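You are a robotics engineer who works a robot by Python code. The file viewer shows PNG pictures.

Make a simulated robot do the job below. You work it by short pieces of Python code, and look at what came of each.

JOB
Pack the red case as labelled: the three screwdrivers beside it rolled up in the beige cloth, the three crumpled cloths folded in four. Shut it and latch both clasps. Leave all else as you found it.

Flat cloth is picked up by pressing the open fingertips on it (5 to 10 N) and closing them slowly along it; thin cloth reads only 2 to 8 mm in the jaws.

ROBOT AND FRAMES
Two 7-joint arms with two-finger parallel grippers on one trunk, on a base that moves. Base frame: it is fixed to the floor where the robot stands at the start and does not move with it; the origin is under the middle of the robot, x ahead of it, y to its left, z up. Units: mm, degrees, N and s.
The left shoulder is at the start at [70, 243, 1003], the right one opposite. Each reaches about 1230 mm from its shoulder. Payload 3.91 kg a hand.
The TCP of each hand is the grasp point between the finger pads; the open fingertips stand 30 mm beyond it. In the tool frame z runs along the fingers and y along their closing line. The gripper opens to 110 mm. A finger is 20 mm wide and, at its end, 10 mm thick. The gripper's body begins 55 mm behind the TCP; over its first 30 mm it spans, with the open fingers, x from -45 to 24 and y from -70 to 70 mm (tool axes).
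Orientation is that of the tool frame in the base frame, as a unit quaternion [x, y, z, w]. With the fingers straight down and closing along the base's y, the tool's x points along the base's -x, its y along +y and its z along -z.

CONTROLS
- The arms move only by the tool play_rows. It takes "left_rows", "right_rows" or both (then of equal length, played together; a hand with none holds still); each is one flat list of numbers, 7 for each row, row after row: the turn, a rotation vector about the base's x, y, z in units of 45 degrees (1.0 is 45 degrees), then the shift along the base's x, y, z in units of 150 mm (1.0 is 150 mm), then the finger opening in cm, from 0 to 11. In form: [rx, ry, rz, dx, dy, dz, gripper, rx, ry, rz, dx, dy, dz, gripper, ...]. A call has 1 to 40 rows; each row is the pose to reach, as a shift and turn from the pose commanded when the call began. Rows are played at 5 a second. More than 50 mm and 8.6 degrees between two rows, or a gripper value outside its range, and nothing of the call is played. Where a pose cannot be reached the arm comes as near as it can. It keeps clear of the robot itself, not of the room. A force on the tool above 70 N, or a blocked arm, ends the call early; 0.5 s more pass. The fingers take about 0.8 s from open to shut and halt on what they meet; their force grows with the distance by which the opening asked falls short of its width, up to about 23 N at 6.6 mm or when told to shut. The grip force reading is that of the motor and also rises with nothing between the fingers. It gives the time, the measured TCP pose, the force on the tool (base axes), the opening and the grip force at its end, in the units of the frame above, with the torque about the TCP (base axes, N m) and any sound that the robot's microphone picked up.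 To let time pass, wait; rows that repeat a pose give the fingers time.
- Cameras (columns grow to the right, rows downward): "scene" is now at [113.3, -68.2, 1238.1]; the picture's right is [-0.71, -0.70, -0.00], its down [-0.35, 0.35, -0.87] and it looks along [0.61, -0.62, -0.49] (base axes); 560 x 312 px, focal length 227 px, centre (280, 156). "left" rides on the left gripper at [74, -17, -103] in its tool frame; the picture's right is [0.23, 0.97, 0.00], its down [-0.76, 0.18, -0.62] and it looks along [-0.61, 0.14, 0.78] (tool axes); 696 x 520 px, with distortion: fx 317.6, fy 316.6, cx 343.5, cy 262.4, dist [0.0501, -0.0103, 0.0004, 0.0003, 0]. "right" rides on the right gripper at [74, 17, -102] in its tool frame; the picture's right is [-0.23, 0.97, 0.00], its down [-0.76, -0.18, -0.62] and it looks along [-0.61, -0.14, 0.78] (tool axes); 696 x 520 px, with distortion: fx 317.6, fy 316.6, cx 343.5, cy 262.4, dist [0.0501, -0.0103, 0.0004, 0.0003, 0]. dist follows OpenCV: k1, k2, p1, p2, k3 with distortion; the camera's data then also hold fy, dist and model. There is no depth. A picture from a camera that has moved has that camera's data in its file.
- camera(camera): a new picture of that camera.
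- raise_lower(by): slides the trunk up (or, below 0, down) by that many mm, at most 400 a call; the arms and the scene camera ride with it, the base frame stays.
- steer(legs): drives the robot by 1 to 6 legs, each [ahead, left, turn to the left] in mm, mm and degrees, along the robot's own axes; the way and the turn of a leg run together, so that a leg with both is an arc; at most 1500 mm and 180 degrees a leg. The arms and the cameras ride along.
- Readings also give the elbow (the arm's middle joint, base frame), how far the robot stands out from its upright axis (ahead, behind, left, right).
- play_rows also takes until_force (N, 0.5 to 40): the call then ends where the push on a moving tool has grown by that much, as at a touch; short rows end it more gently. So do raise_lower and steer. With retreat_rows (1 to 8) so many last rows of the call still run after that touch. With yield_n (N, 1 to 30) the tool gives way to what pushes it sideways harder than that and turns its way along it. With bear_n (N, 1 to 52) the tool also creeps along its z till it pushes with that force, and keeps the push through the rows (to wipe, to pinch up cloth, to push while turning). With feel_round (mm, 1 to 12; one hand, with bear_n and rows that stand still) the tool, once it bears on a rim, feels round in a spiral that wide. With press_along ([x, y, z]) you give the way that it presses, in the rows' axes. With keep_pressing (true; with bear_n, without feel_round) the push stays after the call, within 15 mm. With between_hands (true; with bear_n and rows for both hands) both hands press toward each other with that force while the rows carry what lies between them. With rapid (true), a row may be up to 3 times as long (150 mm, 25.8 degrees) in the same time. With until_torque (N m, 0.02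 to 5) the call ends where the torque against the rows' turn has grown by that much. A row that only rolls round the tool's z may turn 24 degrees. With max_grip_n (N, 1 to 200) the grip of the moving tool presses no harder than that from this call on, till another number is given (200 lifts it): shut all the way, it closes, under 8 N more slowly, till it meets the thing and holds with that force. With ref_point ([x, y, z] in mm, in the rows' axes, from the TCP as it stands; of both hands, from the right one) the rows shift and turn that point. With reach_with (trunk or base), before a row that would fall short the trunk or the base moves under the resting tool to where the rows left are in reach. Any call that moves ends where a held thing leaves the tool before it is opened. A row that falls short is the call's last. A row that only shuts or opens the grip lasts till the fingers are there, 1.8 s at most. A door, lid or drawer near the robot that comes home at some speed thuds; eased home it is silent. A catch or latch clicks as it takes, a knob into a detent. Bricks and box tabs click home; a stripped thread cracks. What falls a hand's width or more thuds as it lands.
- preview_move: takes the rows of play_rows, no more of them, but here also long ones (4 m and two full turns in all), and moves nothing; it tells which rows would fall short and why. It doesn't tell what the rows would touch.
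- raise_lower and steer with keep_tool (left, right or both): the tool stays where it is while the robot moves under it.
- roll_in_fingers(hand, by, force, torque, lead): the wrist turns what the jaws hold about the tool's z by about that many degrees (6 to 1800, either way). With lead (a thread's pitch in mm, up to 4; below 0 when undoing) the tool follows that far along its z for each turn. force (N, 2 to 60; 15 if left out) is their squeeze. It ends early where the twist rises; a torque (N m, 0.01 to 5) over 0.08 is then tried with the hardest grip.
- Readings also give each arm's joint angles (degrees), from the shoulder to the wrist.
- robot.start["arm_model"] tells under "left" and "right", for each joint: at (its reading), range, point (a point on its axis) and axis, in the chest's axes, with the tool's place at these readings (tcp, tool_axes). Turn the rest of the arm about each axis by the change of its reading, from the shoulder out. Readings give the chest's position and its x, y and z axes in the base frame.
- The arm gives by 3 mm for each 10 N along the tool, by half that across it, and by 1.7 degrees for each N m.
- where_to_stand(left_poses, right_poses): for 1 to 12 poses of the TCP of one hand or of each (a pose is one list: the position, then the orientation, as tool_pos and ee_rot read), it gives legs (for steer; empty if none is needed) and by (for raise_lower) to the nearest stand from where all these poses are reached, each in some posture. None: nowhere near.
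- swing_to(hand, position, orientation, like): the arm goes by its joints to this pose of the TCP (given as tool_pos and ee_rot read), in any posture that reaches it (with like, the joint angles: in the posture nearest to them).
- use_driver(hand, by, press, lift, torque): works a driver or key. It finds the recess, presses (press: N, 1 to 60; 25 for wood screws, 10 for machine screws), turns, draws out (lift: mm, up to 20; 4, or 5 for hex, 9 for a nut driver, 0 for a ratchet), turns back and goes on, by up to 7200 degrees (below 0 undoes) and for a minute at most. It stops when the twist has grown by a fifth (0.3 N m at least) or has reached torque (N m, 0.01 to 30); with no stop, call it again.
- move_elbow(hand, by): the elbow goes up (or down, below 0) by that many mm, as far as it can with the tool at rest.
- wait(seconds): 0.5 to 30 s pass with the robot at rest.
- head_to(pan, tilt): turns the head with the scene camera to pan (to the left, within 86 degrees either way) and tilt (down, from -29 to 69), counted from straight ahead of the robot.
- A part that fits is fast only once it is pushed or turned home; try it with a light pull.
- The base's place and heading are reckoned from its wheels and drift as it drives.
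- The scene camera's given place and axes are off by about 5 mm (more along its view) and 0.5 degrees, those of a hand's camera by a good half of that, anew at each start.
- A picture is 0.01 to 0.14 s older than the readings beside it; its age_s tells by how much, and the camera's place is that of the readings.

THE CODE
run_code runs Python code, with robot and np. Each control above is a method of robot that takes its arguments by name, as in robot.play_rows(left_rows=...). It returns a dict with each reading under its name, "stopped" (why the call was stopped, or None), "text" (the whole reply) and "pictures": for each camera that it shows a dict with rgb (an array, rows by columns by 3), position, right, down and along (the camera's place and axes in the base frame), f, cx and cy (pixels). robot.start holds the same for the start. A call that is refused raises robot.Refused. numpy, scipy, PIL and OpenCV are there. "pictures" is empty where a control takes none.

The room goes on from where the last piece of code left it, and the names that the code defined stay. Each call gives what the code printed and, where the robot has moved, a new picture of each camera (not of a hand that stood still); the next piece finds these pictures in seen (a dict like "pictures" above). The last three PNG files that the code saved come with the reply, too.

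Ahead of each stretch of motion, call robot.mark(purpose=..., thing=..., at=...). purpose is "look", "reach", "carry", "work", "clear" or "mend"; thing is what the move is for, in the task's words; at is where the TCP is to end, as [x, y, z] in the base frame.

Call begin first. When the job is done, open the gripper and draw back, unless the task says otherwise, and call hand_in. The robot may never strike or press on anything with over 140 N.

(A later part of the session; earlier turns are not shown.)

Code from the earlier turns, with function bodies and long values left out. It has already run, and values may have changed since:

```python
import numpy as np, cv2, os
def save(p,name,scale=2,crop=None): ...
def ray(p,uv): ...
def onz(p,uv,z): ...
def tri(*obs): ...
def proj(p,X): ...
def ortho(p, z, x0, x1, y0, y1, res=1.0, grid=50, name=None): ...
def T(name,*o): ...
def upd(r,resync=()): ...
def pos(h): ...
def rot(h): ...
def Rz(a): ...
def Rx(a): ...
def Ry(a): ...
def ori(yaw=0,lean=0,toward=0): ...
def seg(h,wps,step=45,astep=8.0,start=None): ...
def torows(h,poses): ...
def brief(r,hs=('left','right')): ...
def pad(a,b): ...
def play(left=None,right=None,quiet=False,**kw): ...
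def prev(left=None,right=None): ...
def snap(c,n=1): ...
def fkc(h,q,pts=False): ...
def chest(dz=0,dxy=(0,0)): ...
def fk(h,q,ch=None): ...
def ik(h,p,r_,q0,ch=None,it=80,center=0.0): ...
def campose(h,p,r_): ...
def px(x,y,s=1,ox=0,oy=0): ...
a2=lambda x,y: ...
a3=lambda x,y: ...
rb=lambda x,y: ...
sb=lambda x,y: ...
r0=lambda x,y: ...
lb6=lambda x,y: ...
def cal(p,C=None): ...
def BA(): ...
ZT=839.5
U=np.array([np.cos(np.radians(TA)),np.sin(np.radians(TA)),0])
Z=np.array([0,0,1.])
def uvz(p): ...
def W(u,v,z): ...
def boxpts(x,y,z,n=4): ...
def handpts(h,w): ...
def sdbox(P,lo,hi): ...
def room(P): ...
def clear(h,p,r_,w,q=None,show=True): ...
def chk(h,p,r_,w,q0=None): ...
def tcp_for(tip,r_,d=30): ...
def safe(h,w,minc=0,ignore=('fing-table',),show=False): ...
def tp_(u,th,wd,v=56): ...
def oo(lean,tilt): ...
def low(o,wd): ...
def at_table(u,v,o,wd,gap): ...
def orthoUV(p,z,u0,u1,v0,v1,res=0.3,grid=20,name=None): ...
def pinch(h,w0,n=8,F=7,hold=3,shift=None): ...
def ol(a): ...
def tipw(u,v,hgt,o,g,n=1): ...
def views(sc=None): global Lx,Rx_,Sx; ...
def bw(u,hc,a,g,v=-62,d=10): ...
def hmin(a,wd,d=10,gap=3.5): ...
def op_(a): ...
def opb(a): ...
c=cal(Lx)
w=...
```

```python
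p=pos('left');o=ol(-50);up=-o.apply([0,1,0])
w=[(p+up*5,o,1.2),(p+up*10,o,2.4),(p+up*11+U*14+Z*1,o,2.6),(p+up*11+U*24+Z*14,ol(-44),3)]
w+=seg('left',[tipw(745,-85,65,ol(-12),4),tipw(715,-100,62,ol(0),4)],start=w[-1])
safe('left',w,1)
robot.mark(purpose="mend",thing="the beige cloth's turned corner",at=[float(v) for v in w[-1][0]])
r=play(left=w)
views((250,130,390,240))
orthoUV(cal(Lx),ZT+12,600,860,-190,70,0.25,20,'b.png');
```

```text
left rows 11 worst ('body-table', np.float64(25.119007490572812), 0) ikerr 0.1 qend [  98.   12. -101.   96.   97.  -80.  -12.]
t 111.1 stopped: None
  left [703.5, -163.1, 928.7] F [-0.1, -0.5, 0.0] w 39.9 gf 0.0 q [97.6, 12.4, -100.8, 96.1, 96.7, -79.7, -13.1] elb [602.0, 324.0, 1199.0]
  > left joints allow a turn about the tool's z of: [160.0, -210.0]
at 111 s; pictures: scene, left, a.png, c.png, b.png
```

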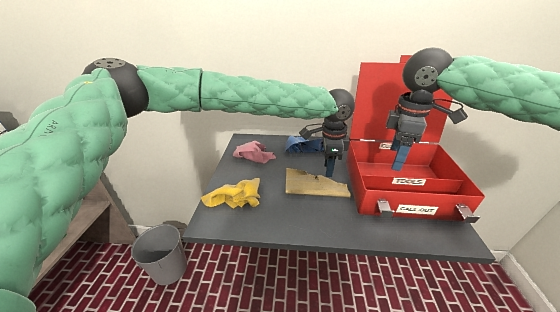

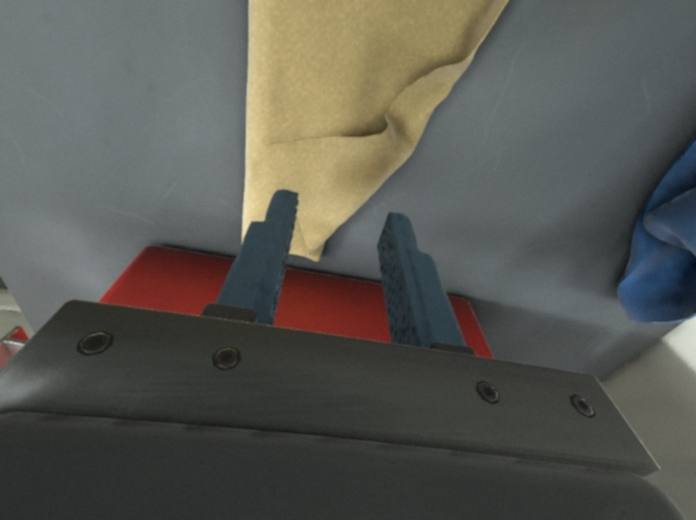

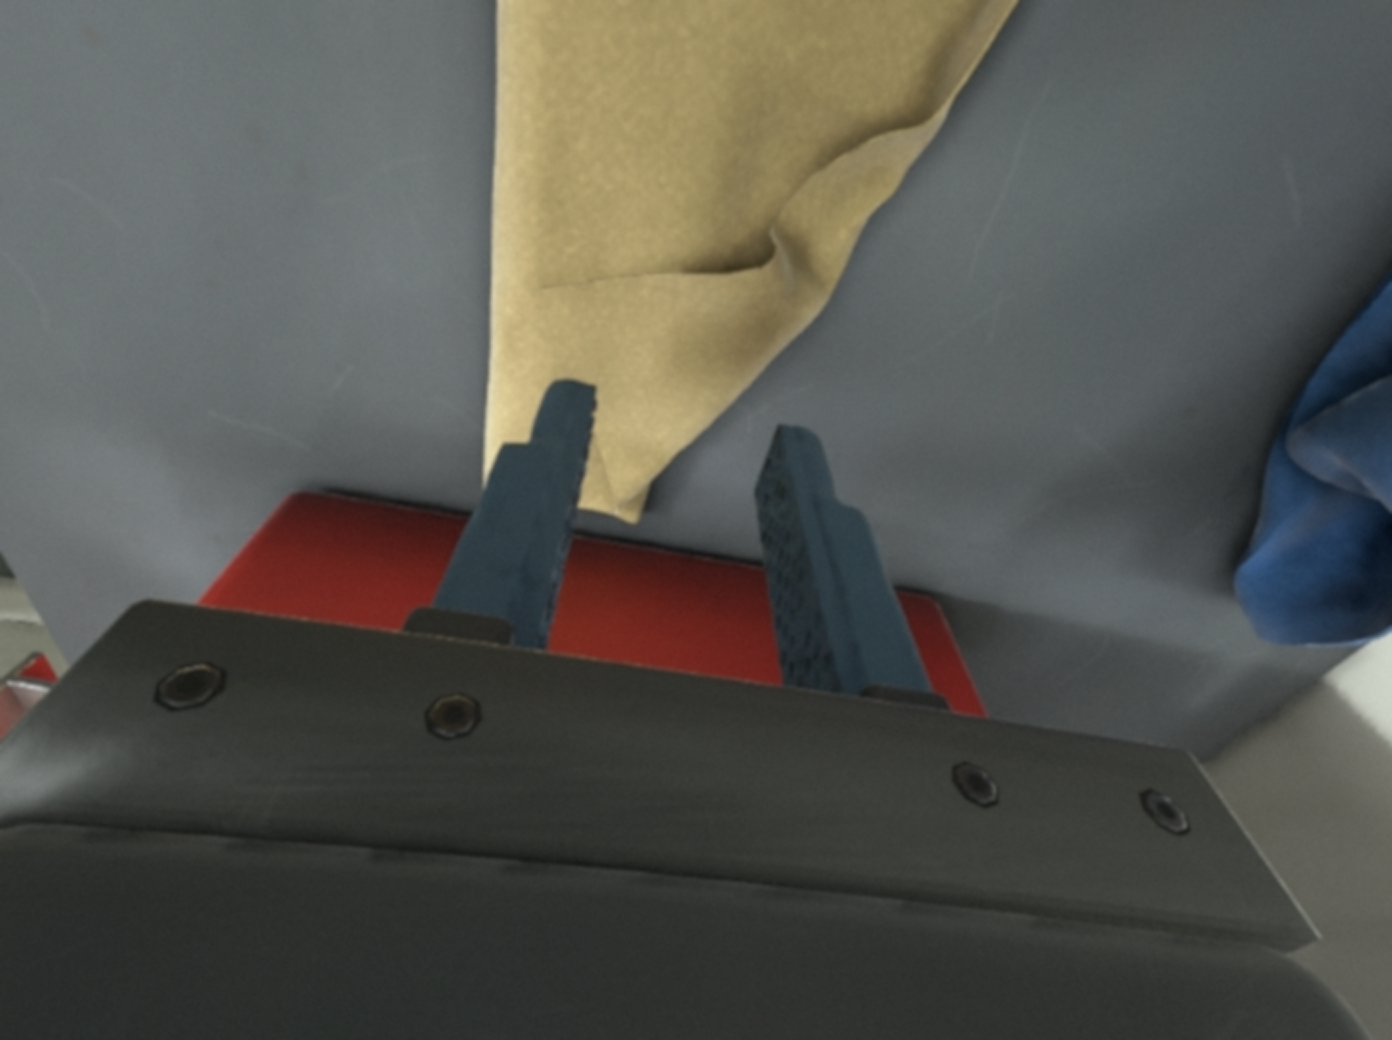

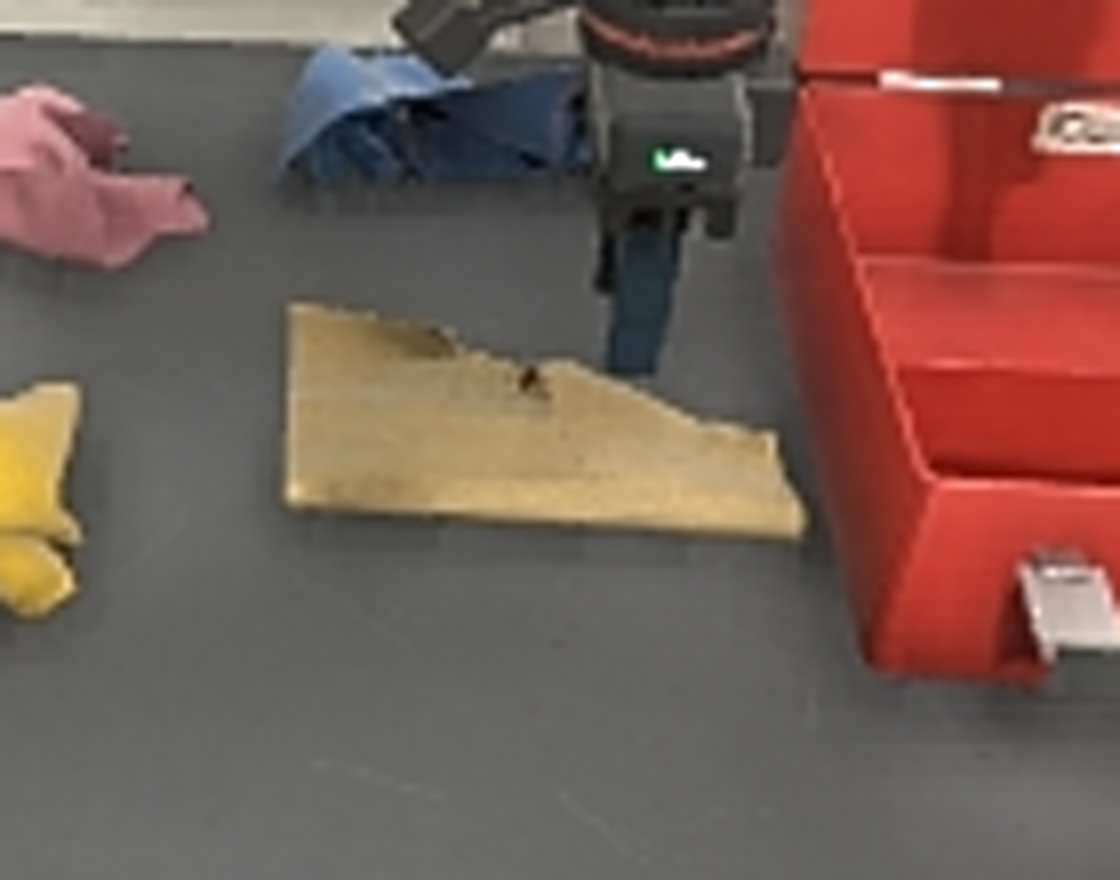

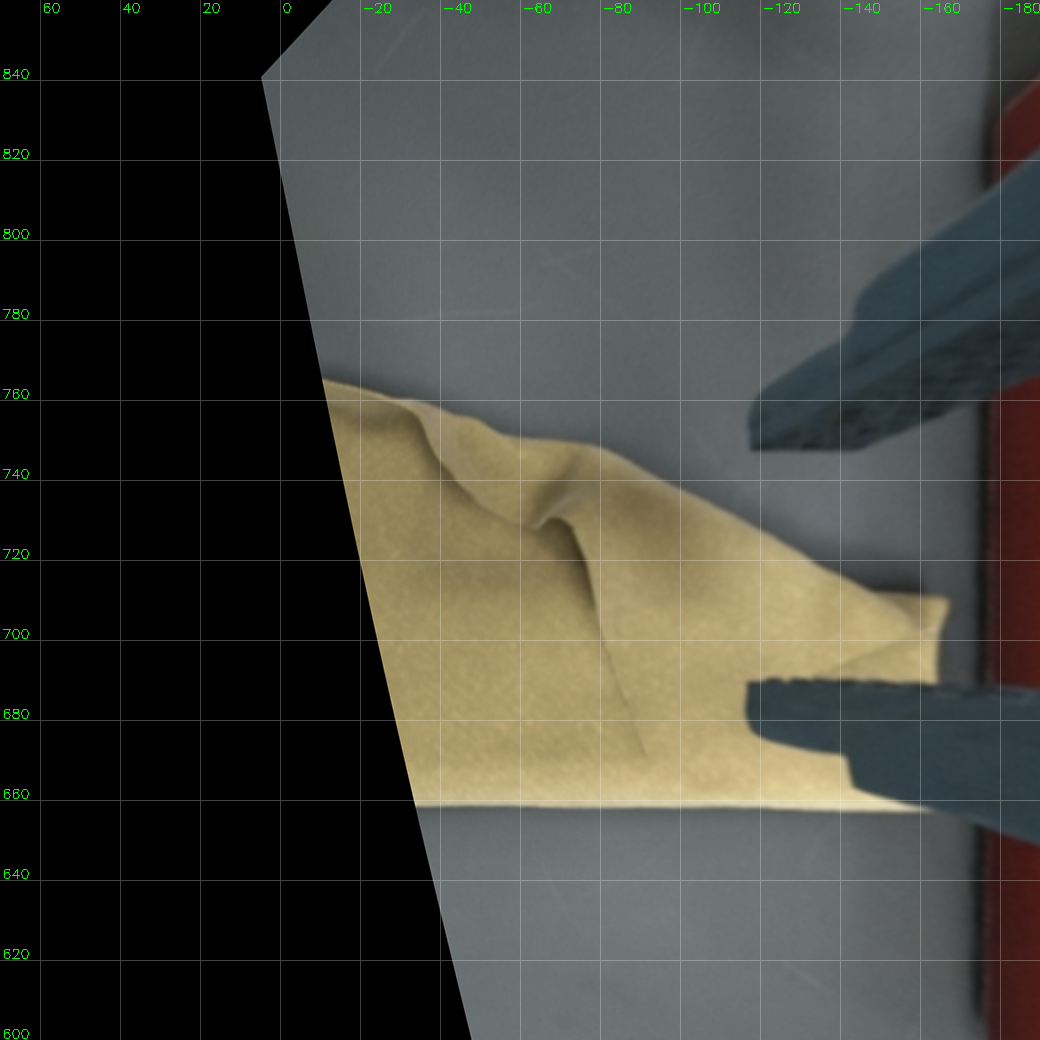

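```python
w=seg('left',[tipw(690,-58,35,ol(0),6.8,3),tipw(684,-52,18,ol(0),6.8,2),tipw(684,-52,4.5,ol(0),6.8,2),tipw(684,-52,4.5,ol(0),2.4,8),(None,None,2.0,3)])
safe('left',w,1)
robot.mark(purpose="reach",thing="the roll of screwdrivers",at=[float(v) for v in w[-1][0]])
r=play(left=w,max_grip_n=12)
views((250,130,390,240))
```

```text
left rows 18 worst ('body-case', np.float64(64.92495668077105), 0) ikerr 0.3 qend [  96.   17. -104.  103.   92.  -77.  -10.]
t 121.0 stopped: None
  left [677.2, -113.0, 871.4] F [-0.4, -0.2, 0.4] w 21.1 gf 5.5 q [95.4, 17.4, -103.9, 102.9, 92.7, -76.7, -11.0] elb [595.0, 370.0, 1173.0]
  > left joints allow a turn about the tool's z of: [160.0, -180.0]
at 121 s; pictures: scene, left, a.png, b.png, c.png
```

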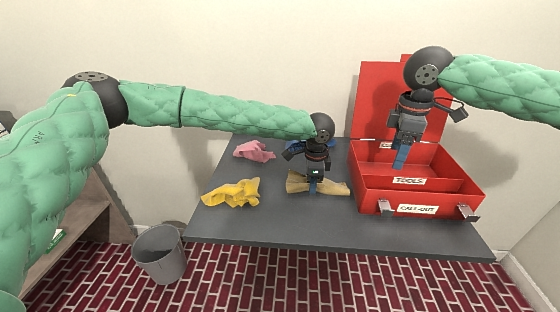

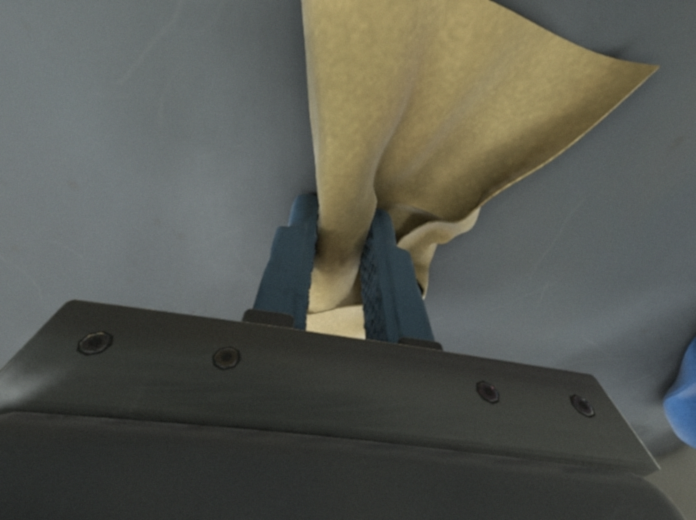

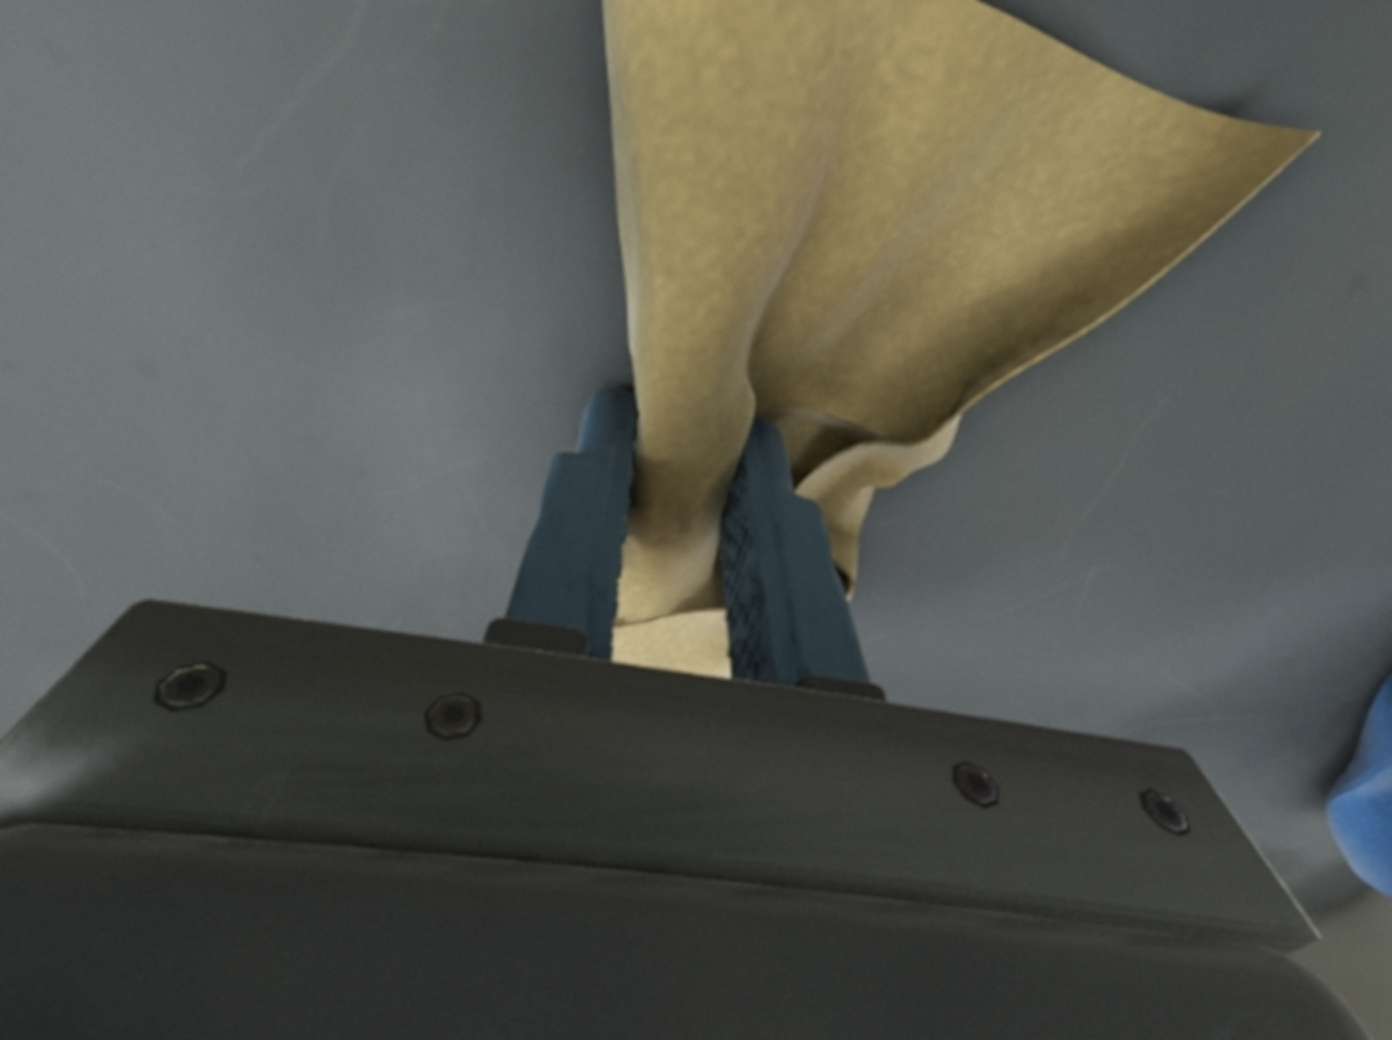

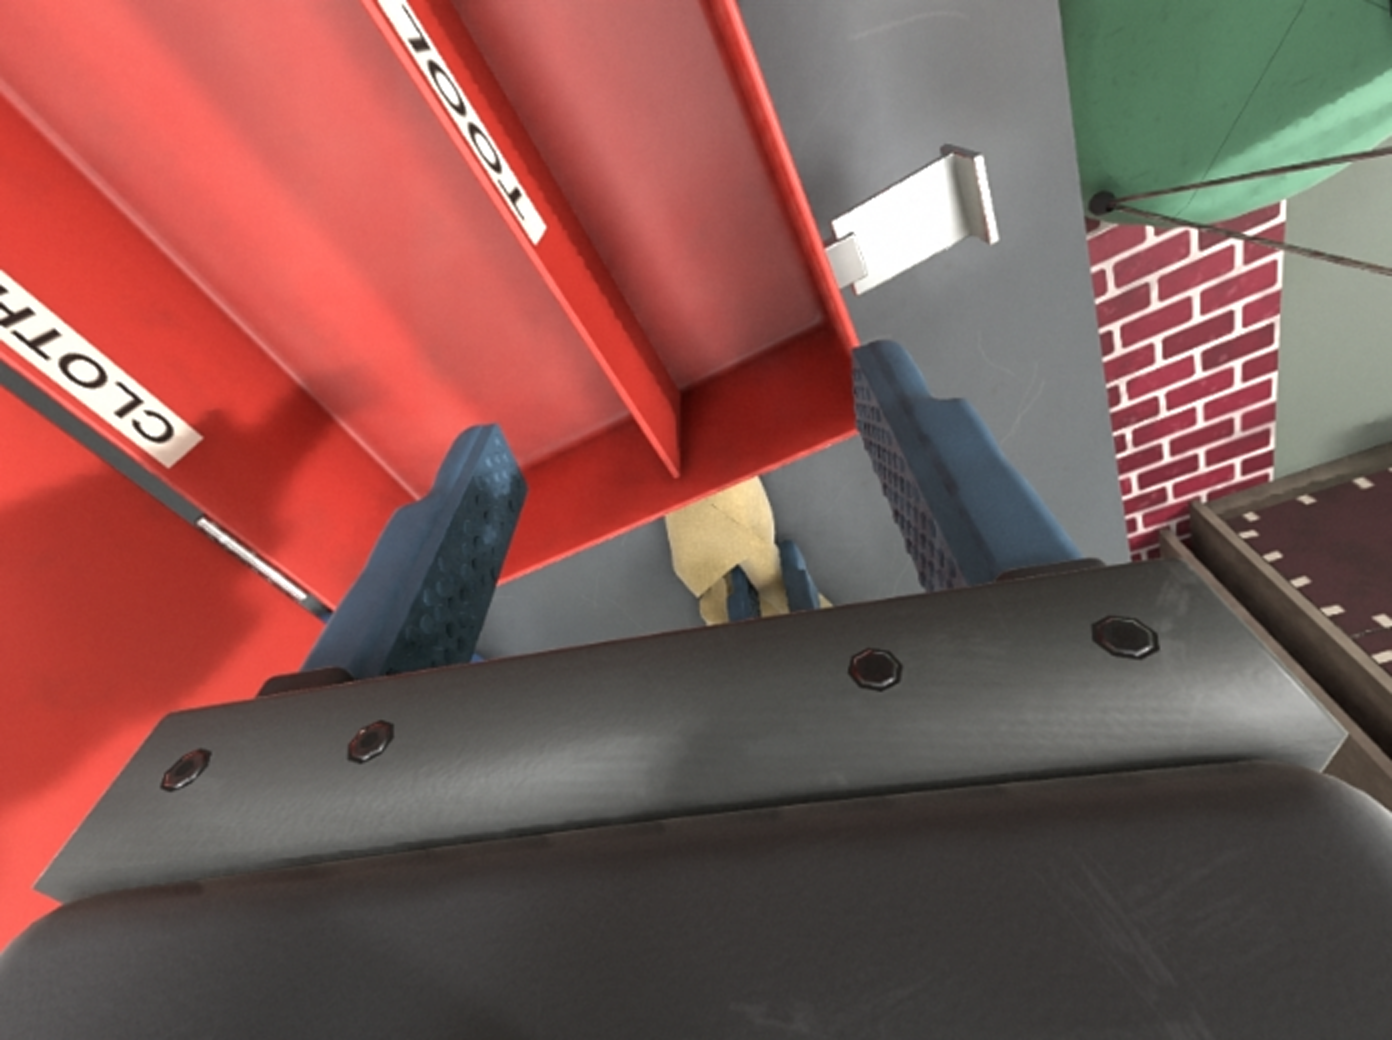

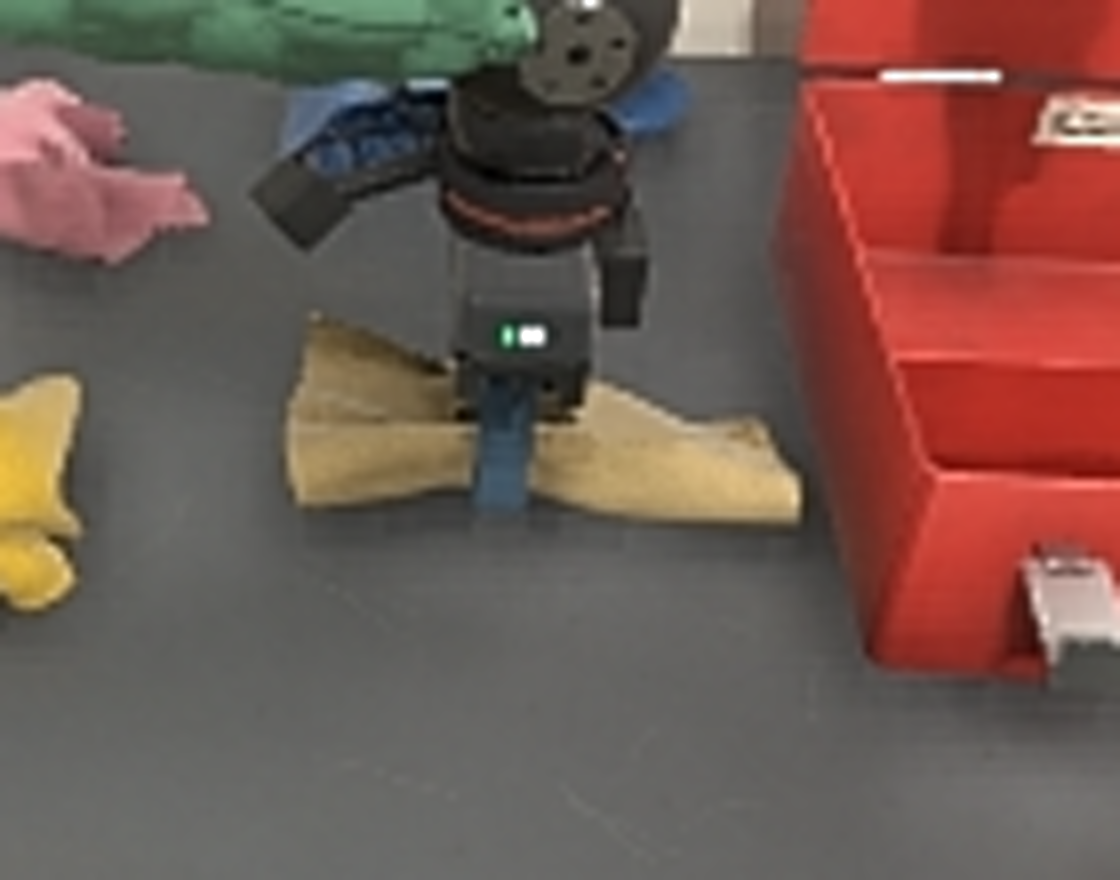

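```python
w=seg('left',[tipw(682,-50,12,ol(0),1.7,2),tipw(660,-42,55,ol(-15),1.7,3),tipw(610,-35,100,ol(-45),1.7,4),tipw(570,-30,115,ol(-72),1.7,4)])
safe('left',w,1)
prev(left=w)
robot.mark(purpose="work",thing="the roll of screwdrivers",at=[float(v) for v in w[-1][0]])
r=play(left=w)
views((240,120,400,250))
```

```text
left rows 13 worst ('body-table', np.float64(87.05622309304681), 12) ikerr 0.1 qend [  86.   17.  -96.   90.  154. -108.  -14.]
every row is in reach
t 127.0 stopped: None
  left [594.1, -83.5, 961.0] F [0.5, 0.3, -1.3] w 20.5 gf 11.2 q [85.1, 17.0, -95.9, 89.7, 153.8, -108.1, -14.3] elb [596.0, 365.0, 1086.0]
  > left joints allow a turn about the tool's z of: [170.0, -200.0]
at 127 s; pictures: scene, left, a.png, b.png, c.png
```

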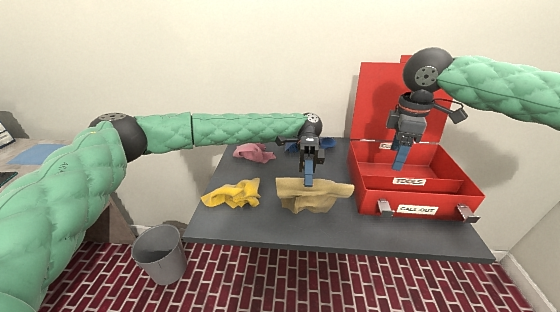

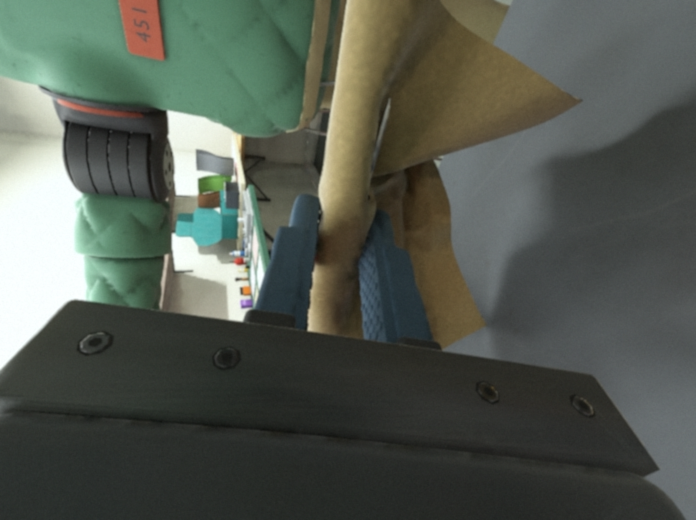

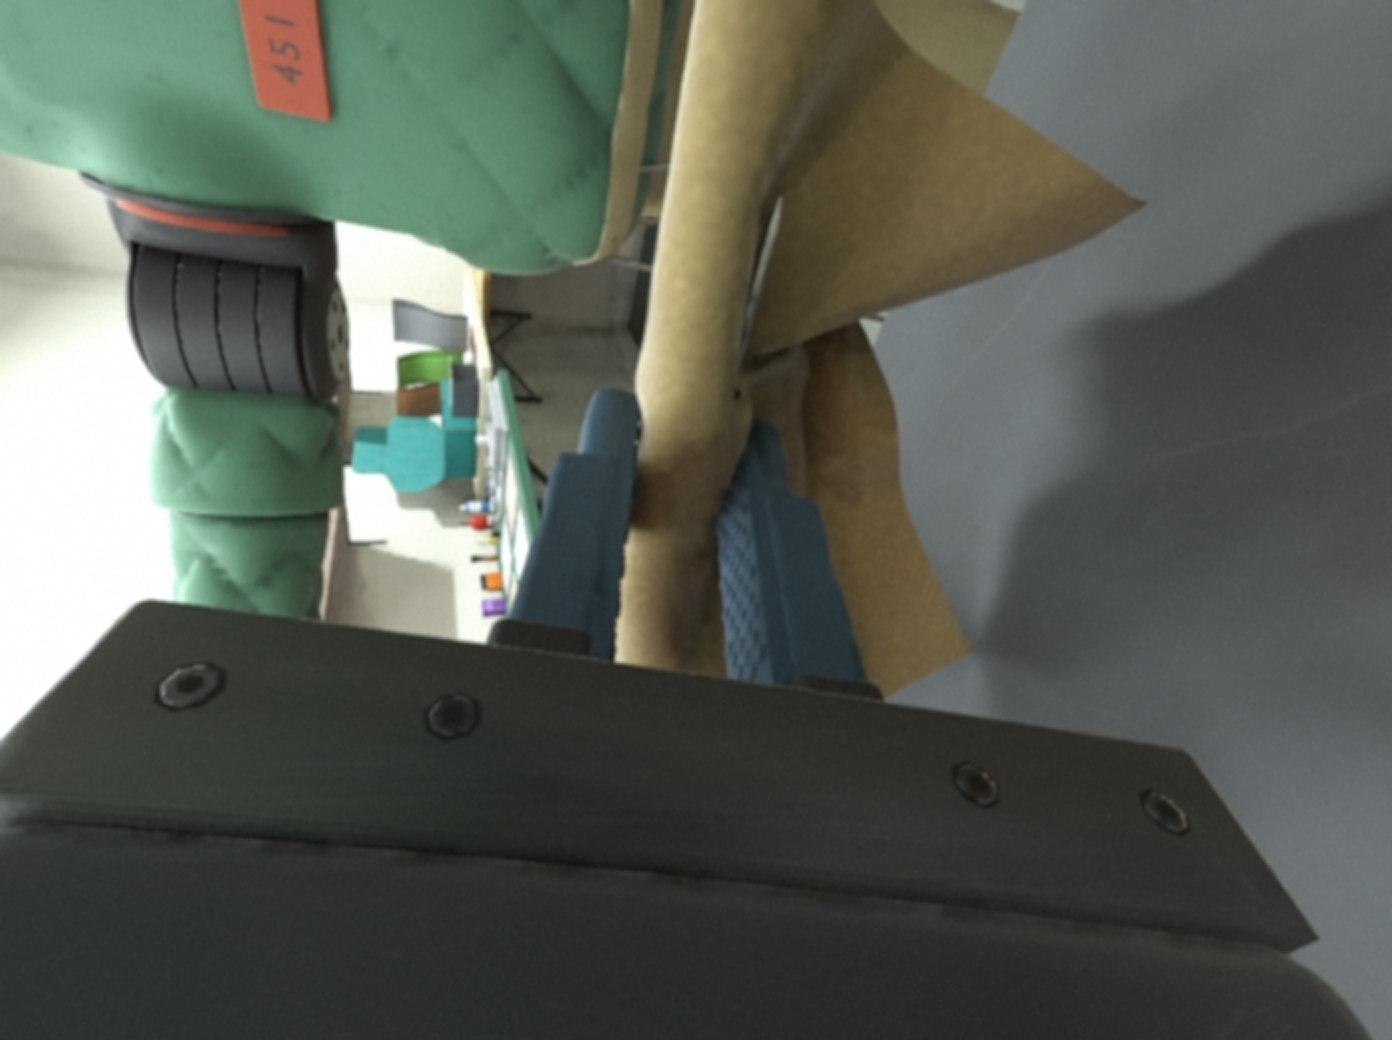

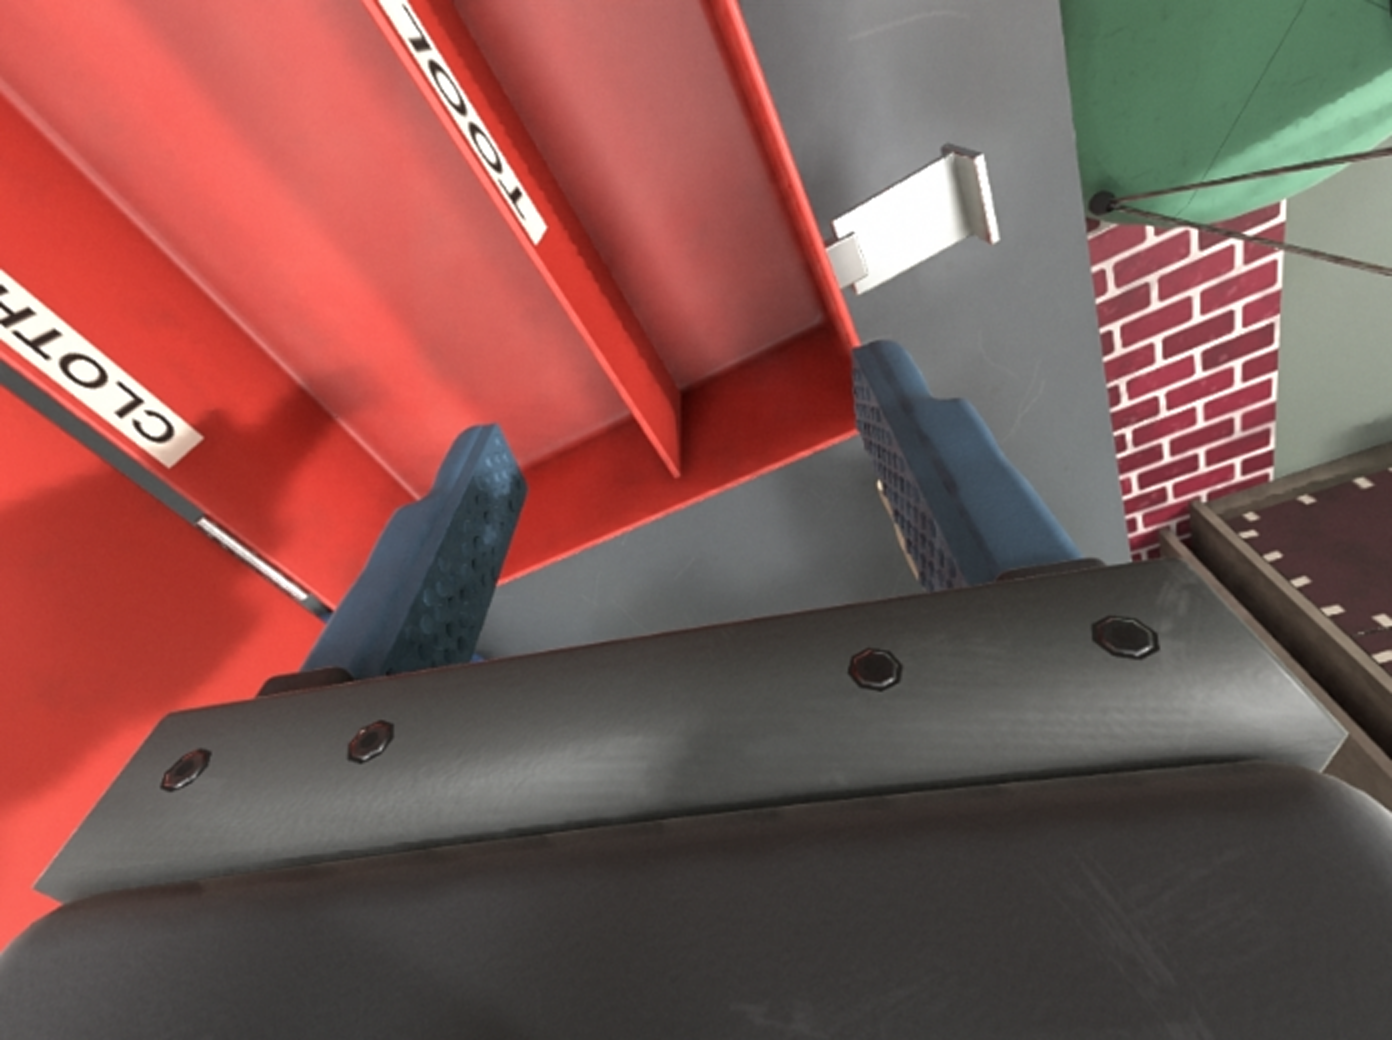

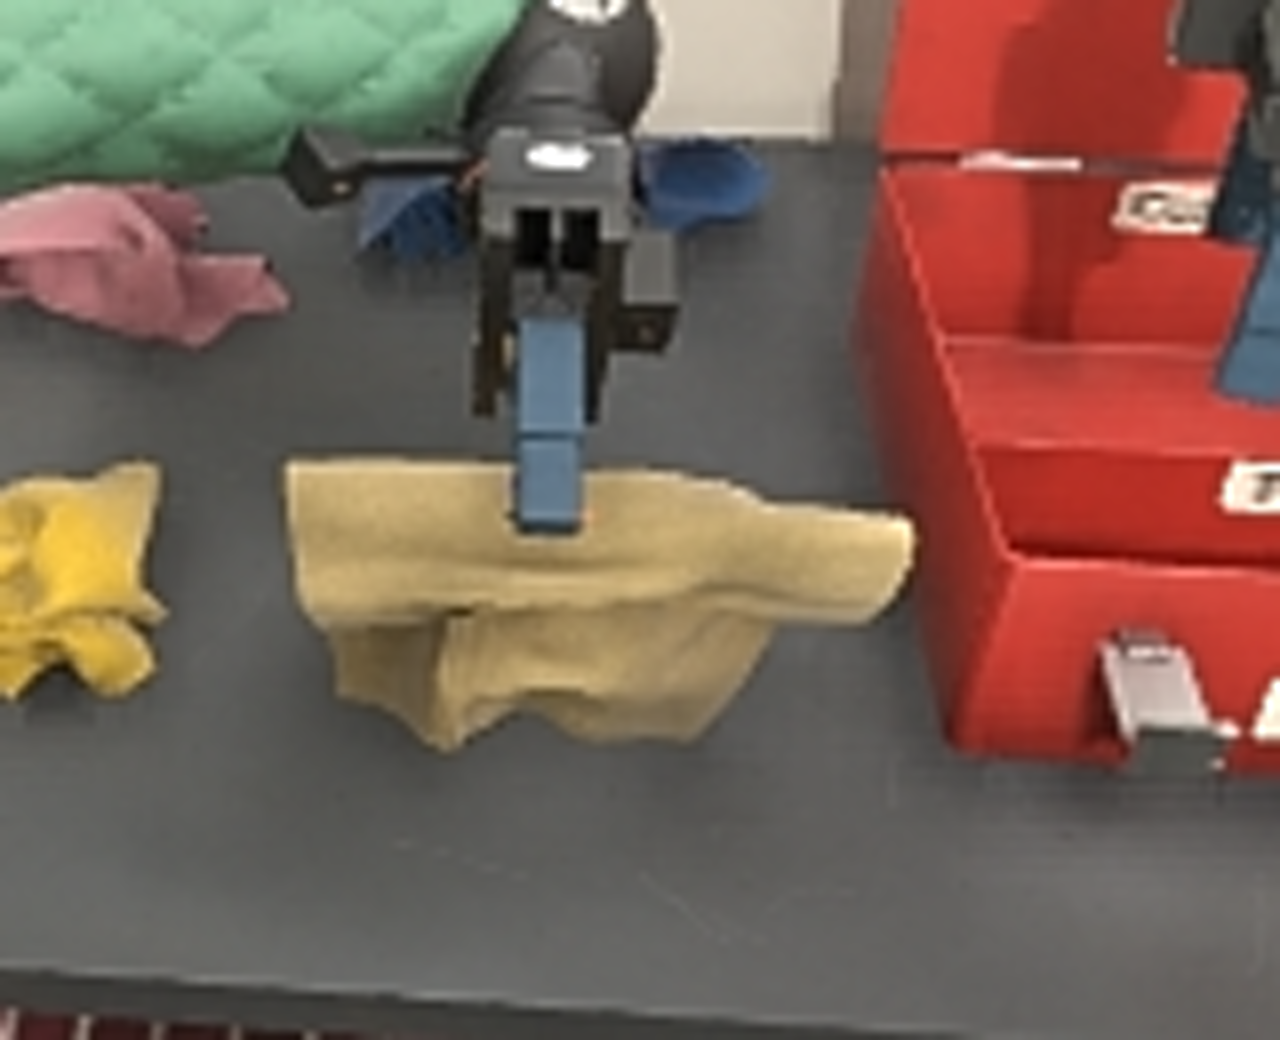

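```python
Lx=snap('left',8);g=(255*(Lx['rgb']/255.)**0.7).astype(np.uint8)
save(g,'a.png',5,(280,0,520,260))
Sx=snap('scene',12);save(Sx,'b.png',14,(268,165,362,222))
c=cal(Lx);cs=cal(Sx)
print(uvz(tri((c,a2(745,350)),(cs,px(465,612,8,240,120)))[0]), uvz(pos('left')+rot('left').apply([0,0,30])))
```

```text
[559.24926888  -9.35228607 937.5       ] [570.6483287  -29.41011684 951.86253838]
at 131 s; pictures: a.png, b.png
```

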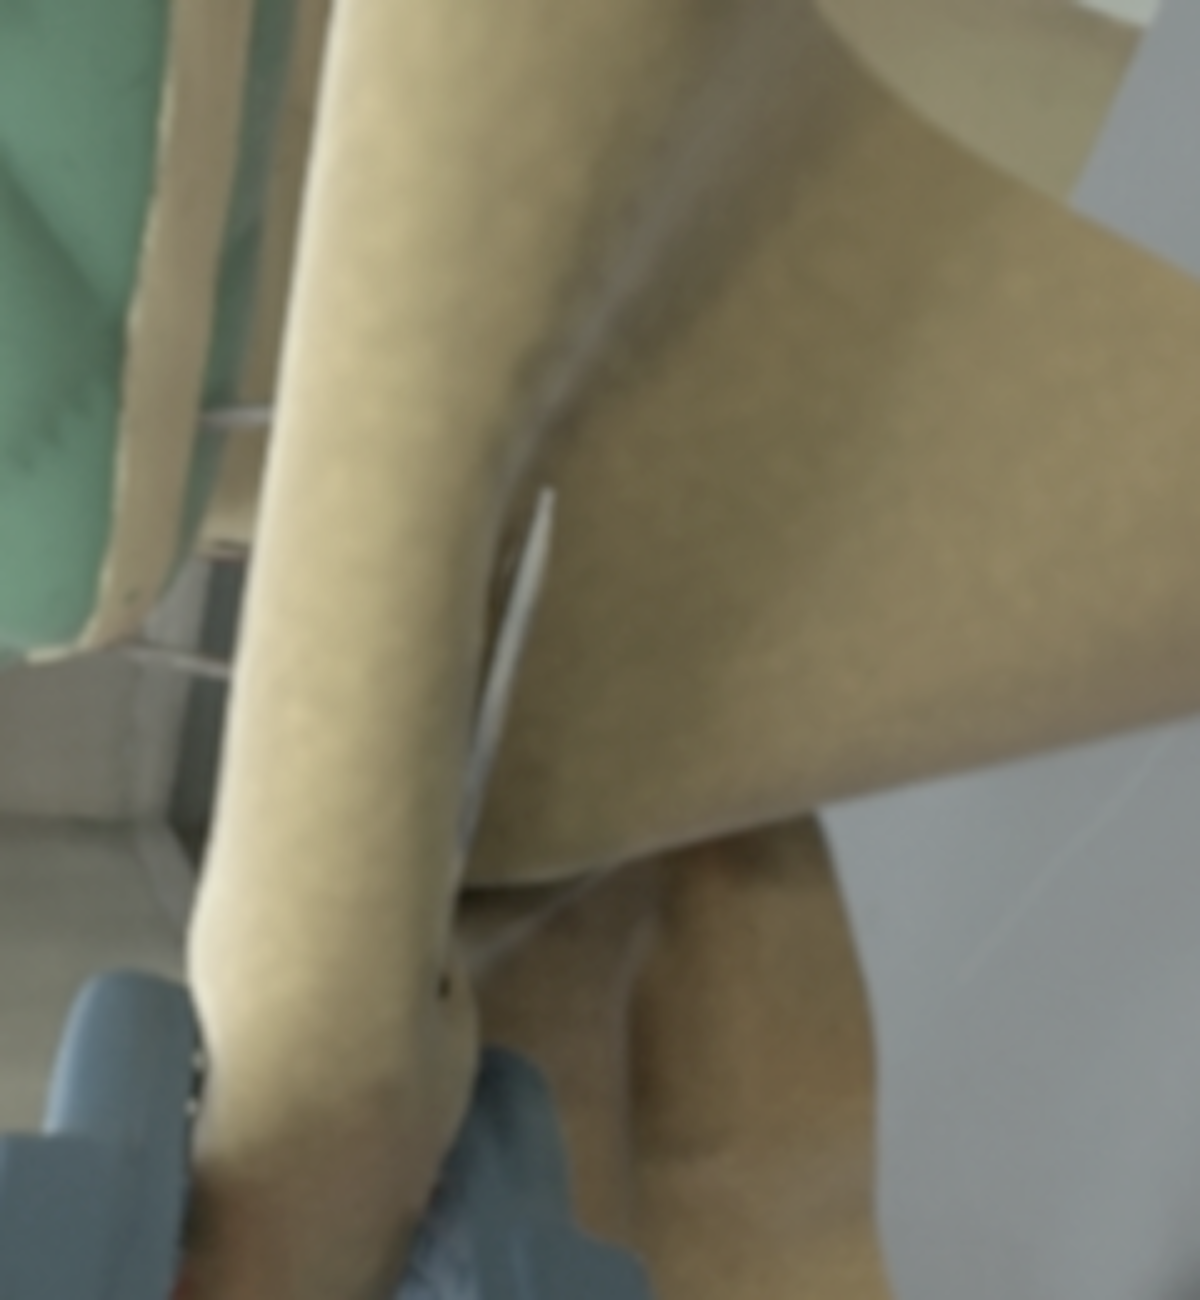

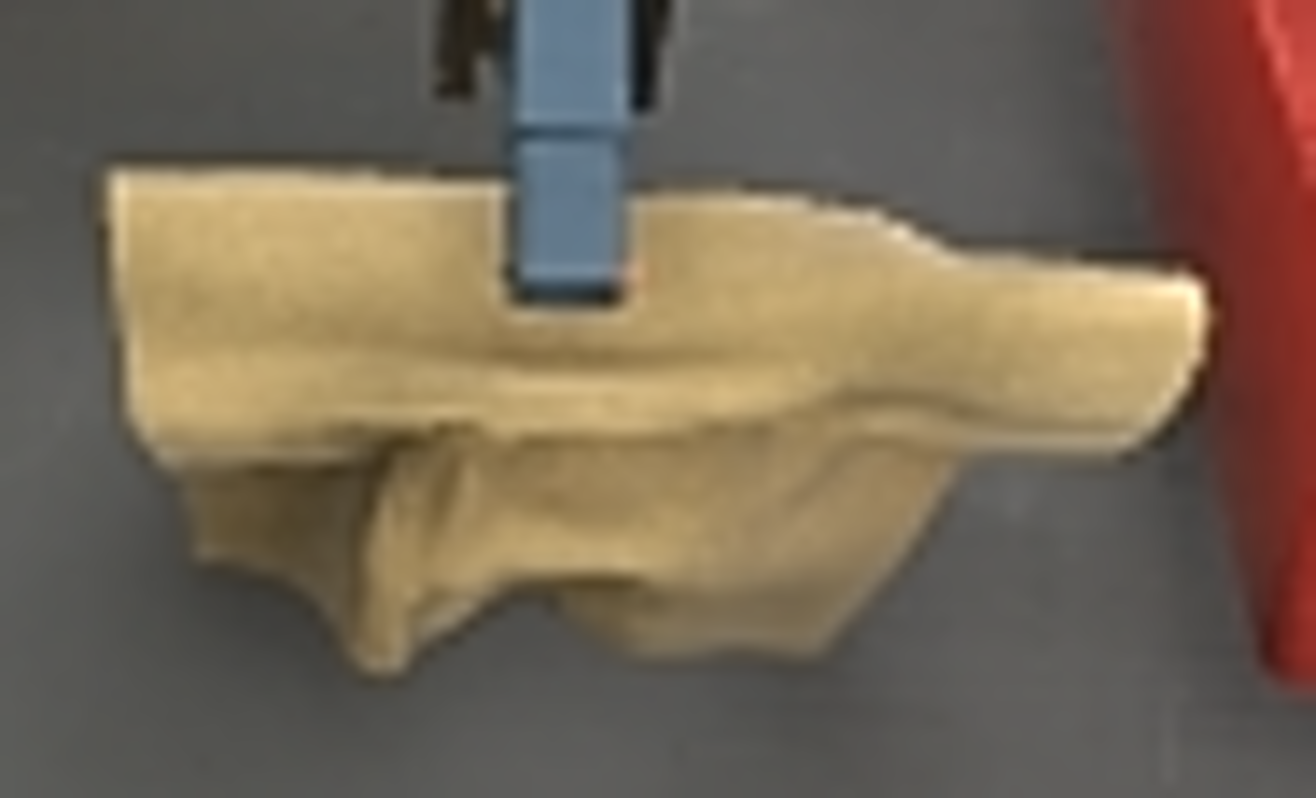

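```python
w=seg('left',[tipw(572,-35,85,ol(-48),1.7,3),tipw(590,-40,58,ol(-28),1.7,3),tipw(625,-45,32,ol(-12),1.7,3),tipw(660,-48,14,ol(-3),1.7,2),tipw(680,-48,6.5,ol(0),1.7,2),(None,None,4.6,5),tipw(680,-48,50,ol(0),5.5,3)])
safe('left',w,1)
robot.mark(purpose="work",thing="the roll of screwdrivers",at=[float(v) for v in w[-4][0]])
r=play(left=w)
views((250,130,390,240))
orthoUV(cal(Lx),ZT+10,580,780,-190,70,0.25,20,'b.png');
```

```text
left rows 21 worst ('body-table', np.float64(90.75079838543434), 0) ikerr 0.2 qend [  99.   18. -102.  105.   96.  -79.  -10.]
t 136.2 stopped: None
  left [673.3, -109.0, 916.8] F [-0.1, -0.3, -0.4] w 55.1 gf 0.0 q [97.9, 18.3, -102.3, 104.1, 95.2, -78.6, -10.9] elb [591.0, 378.0, 1200.0]
  > left joints allow a turn about the tool's z of: [160.0, -180.0]
at 136 s; pictures: scene, left, a.png, c.png, b.png
```

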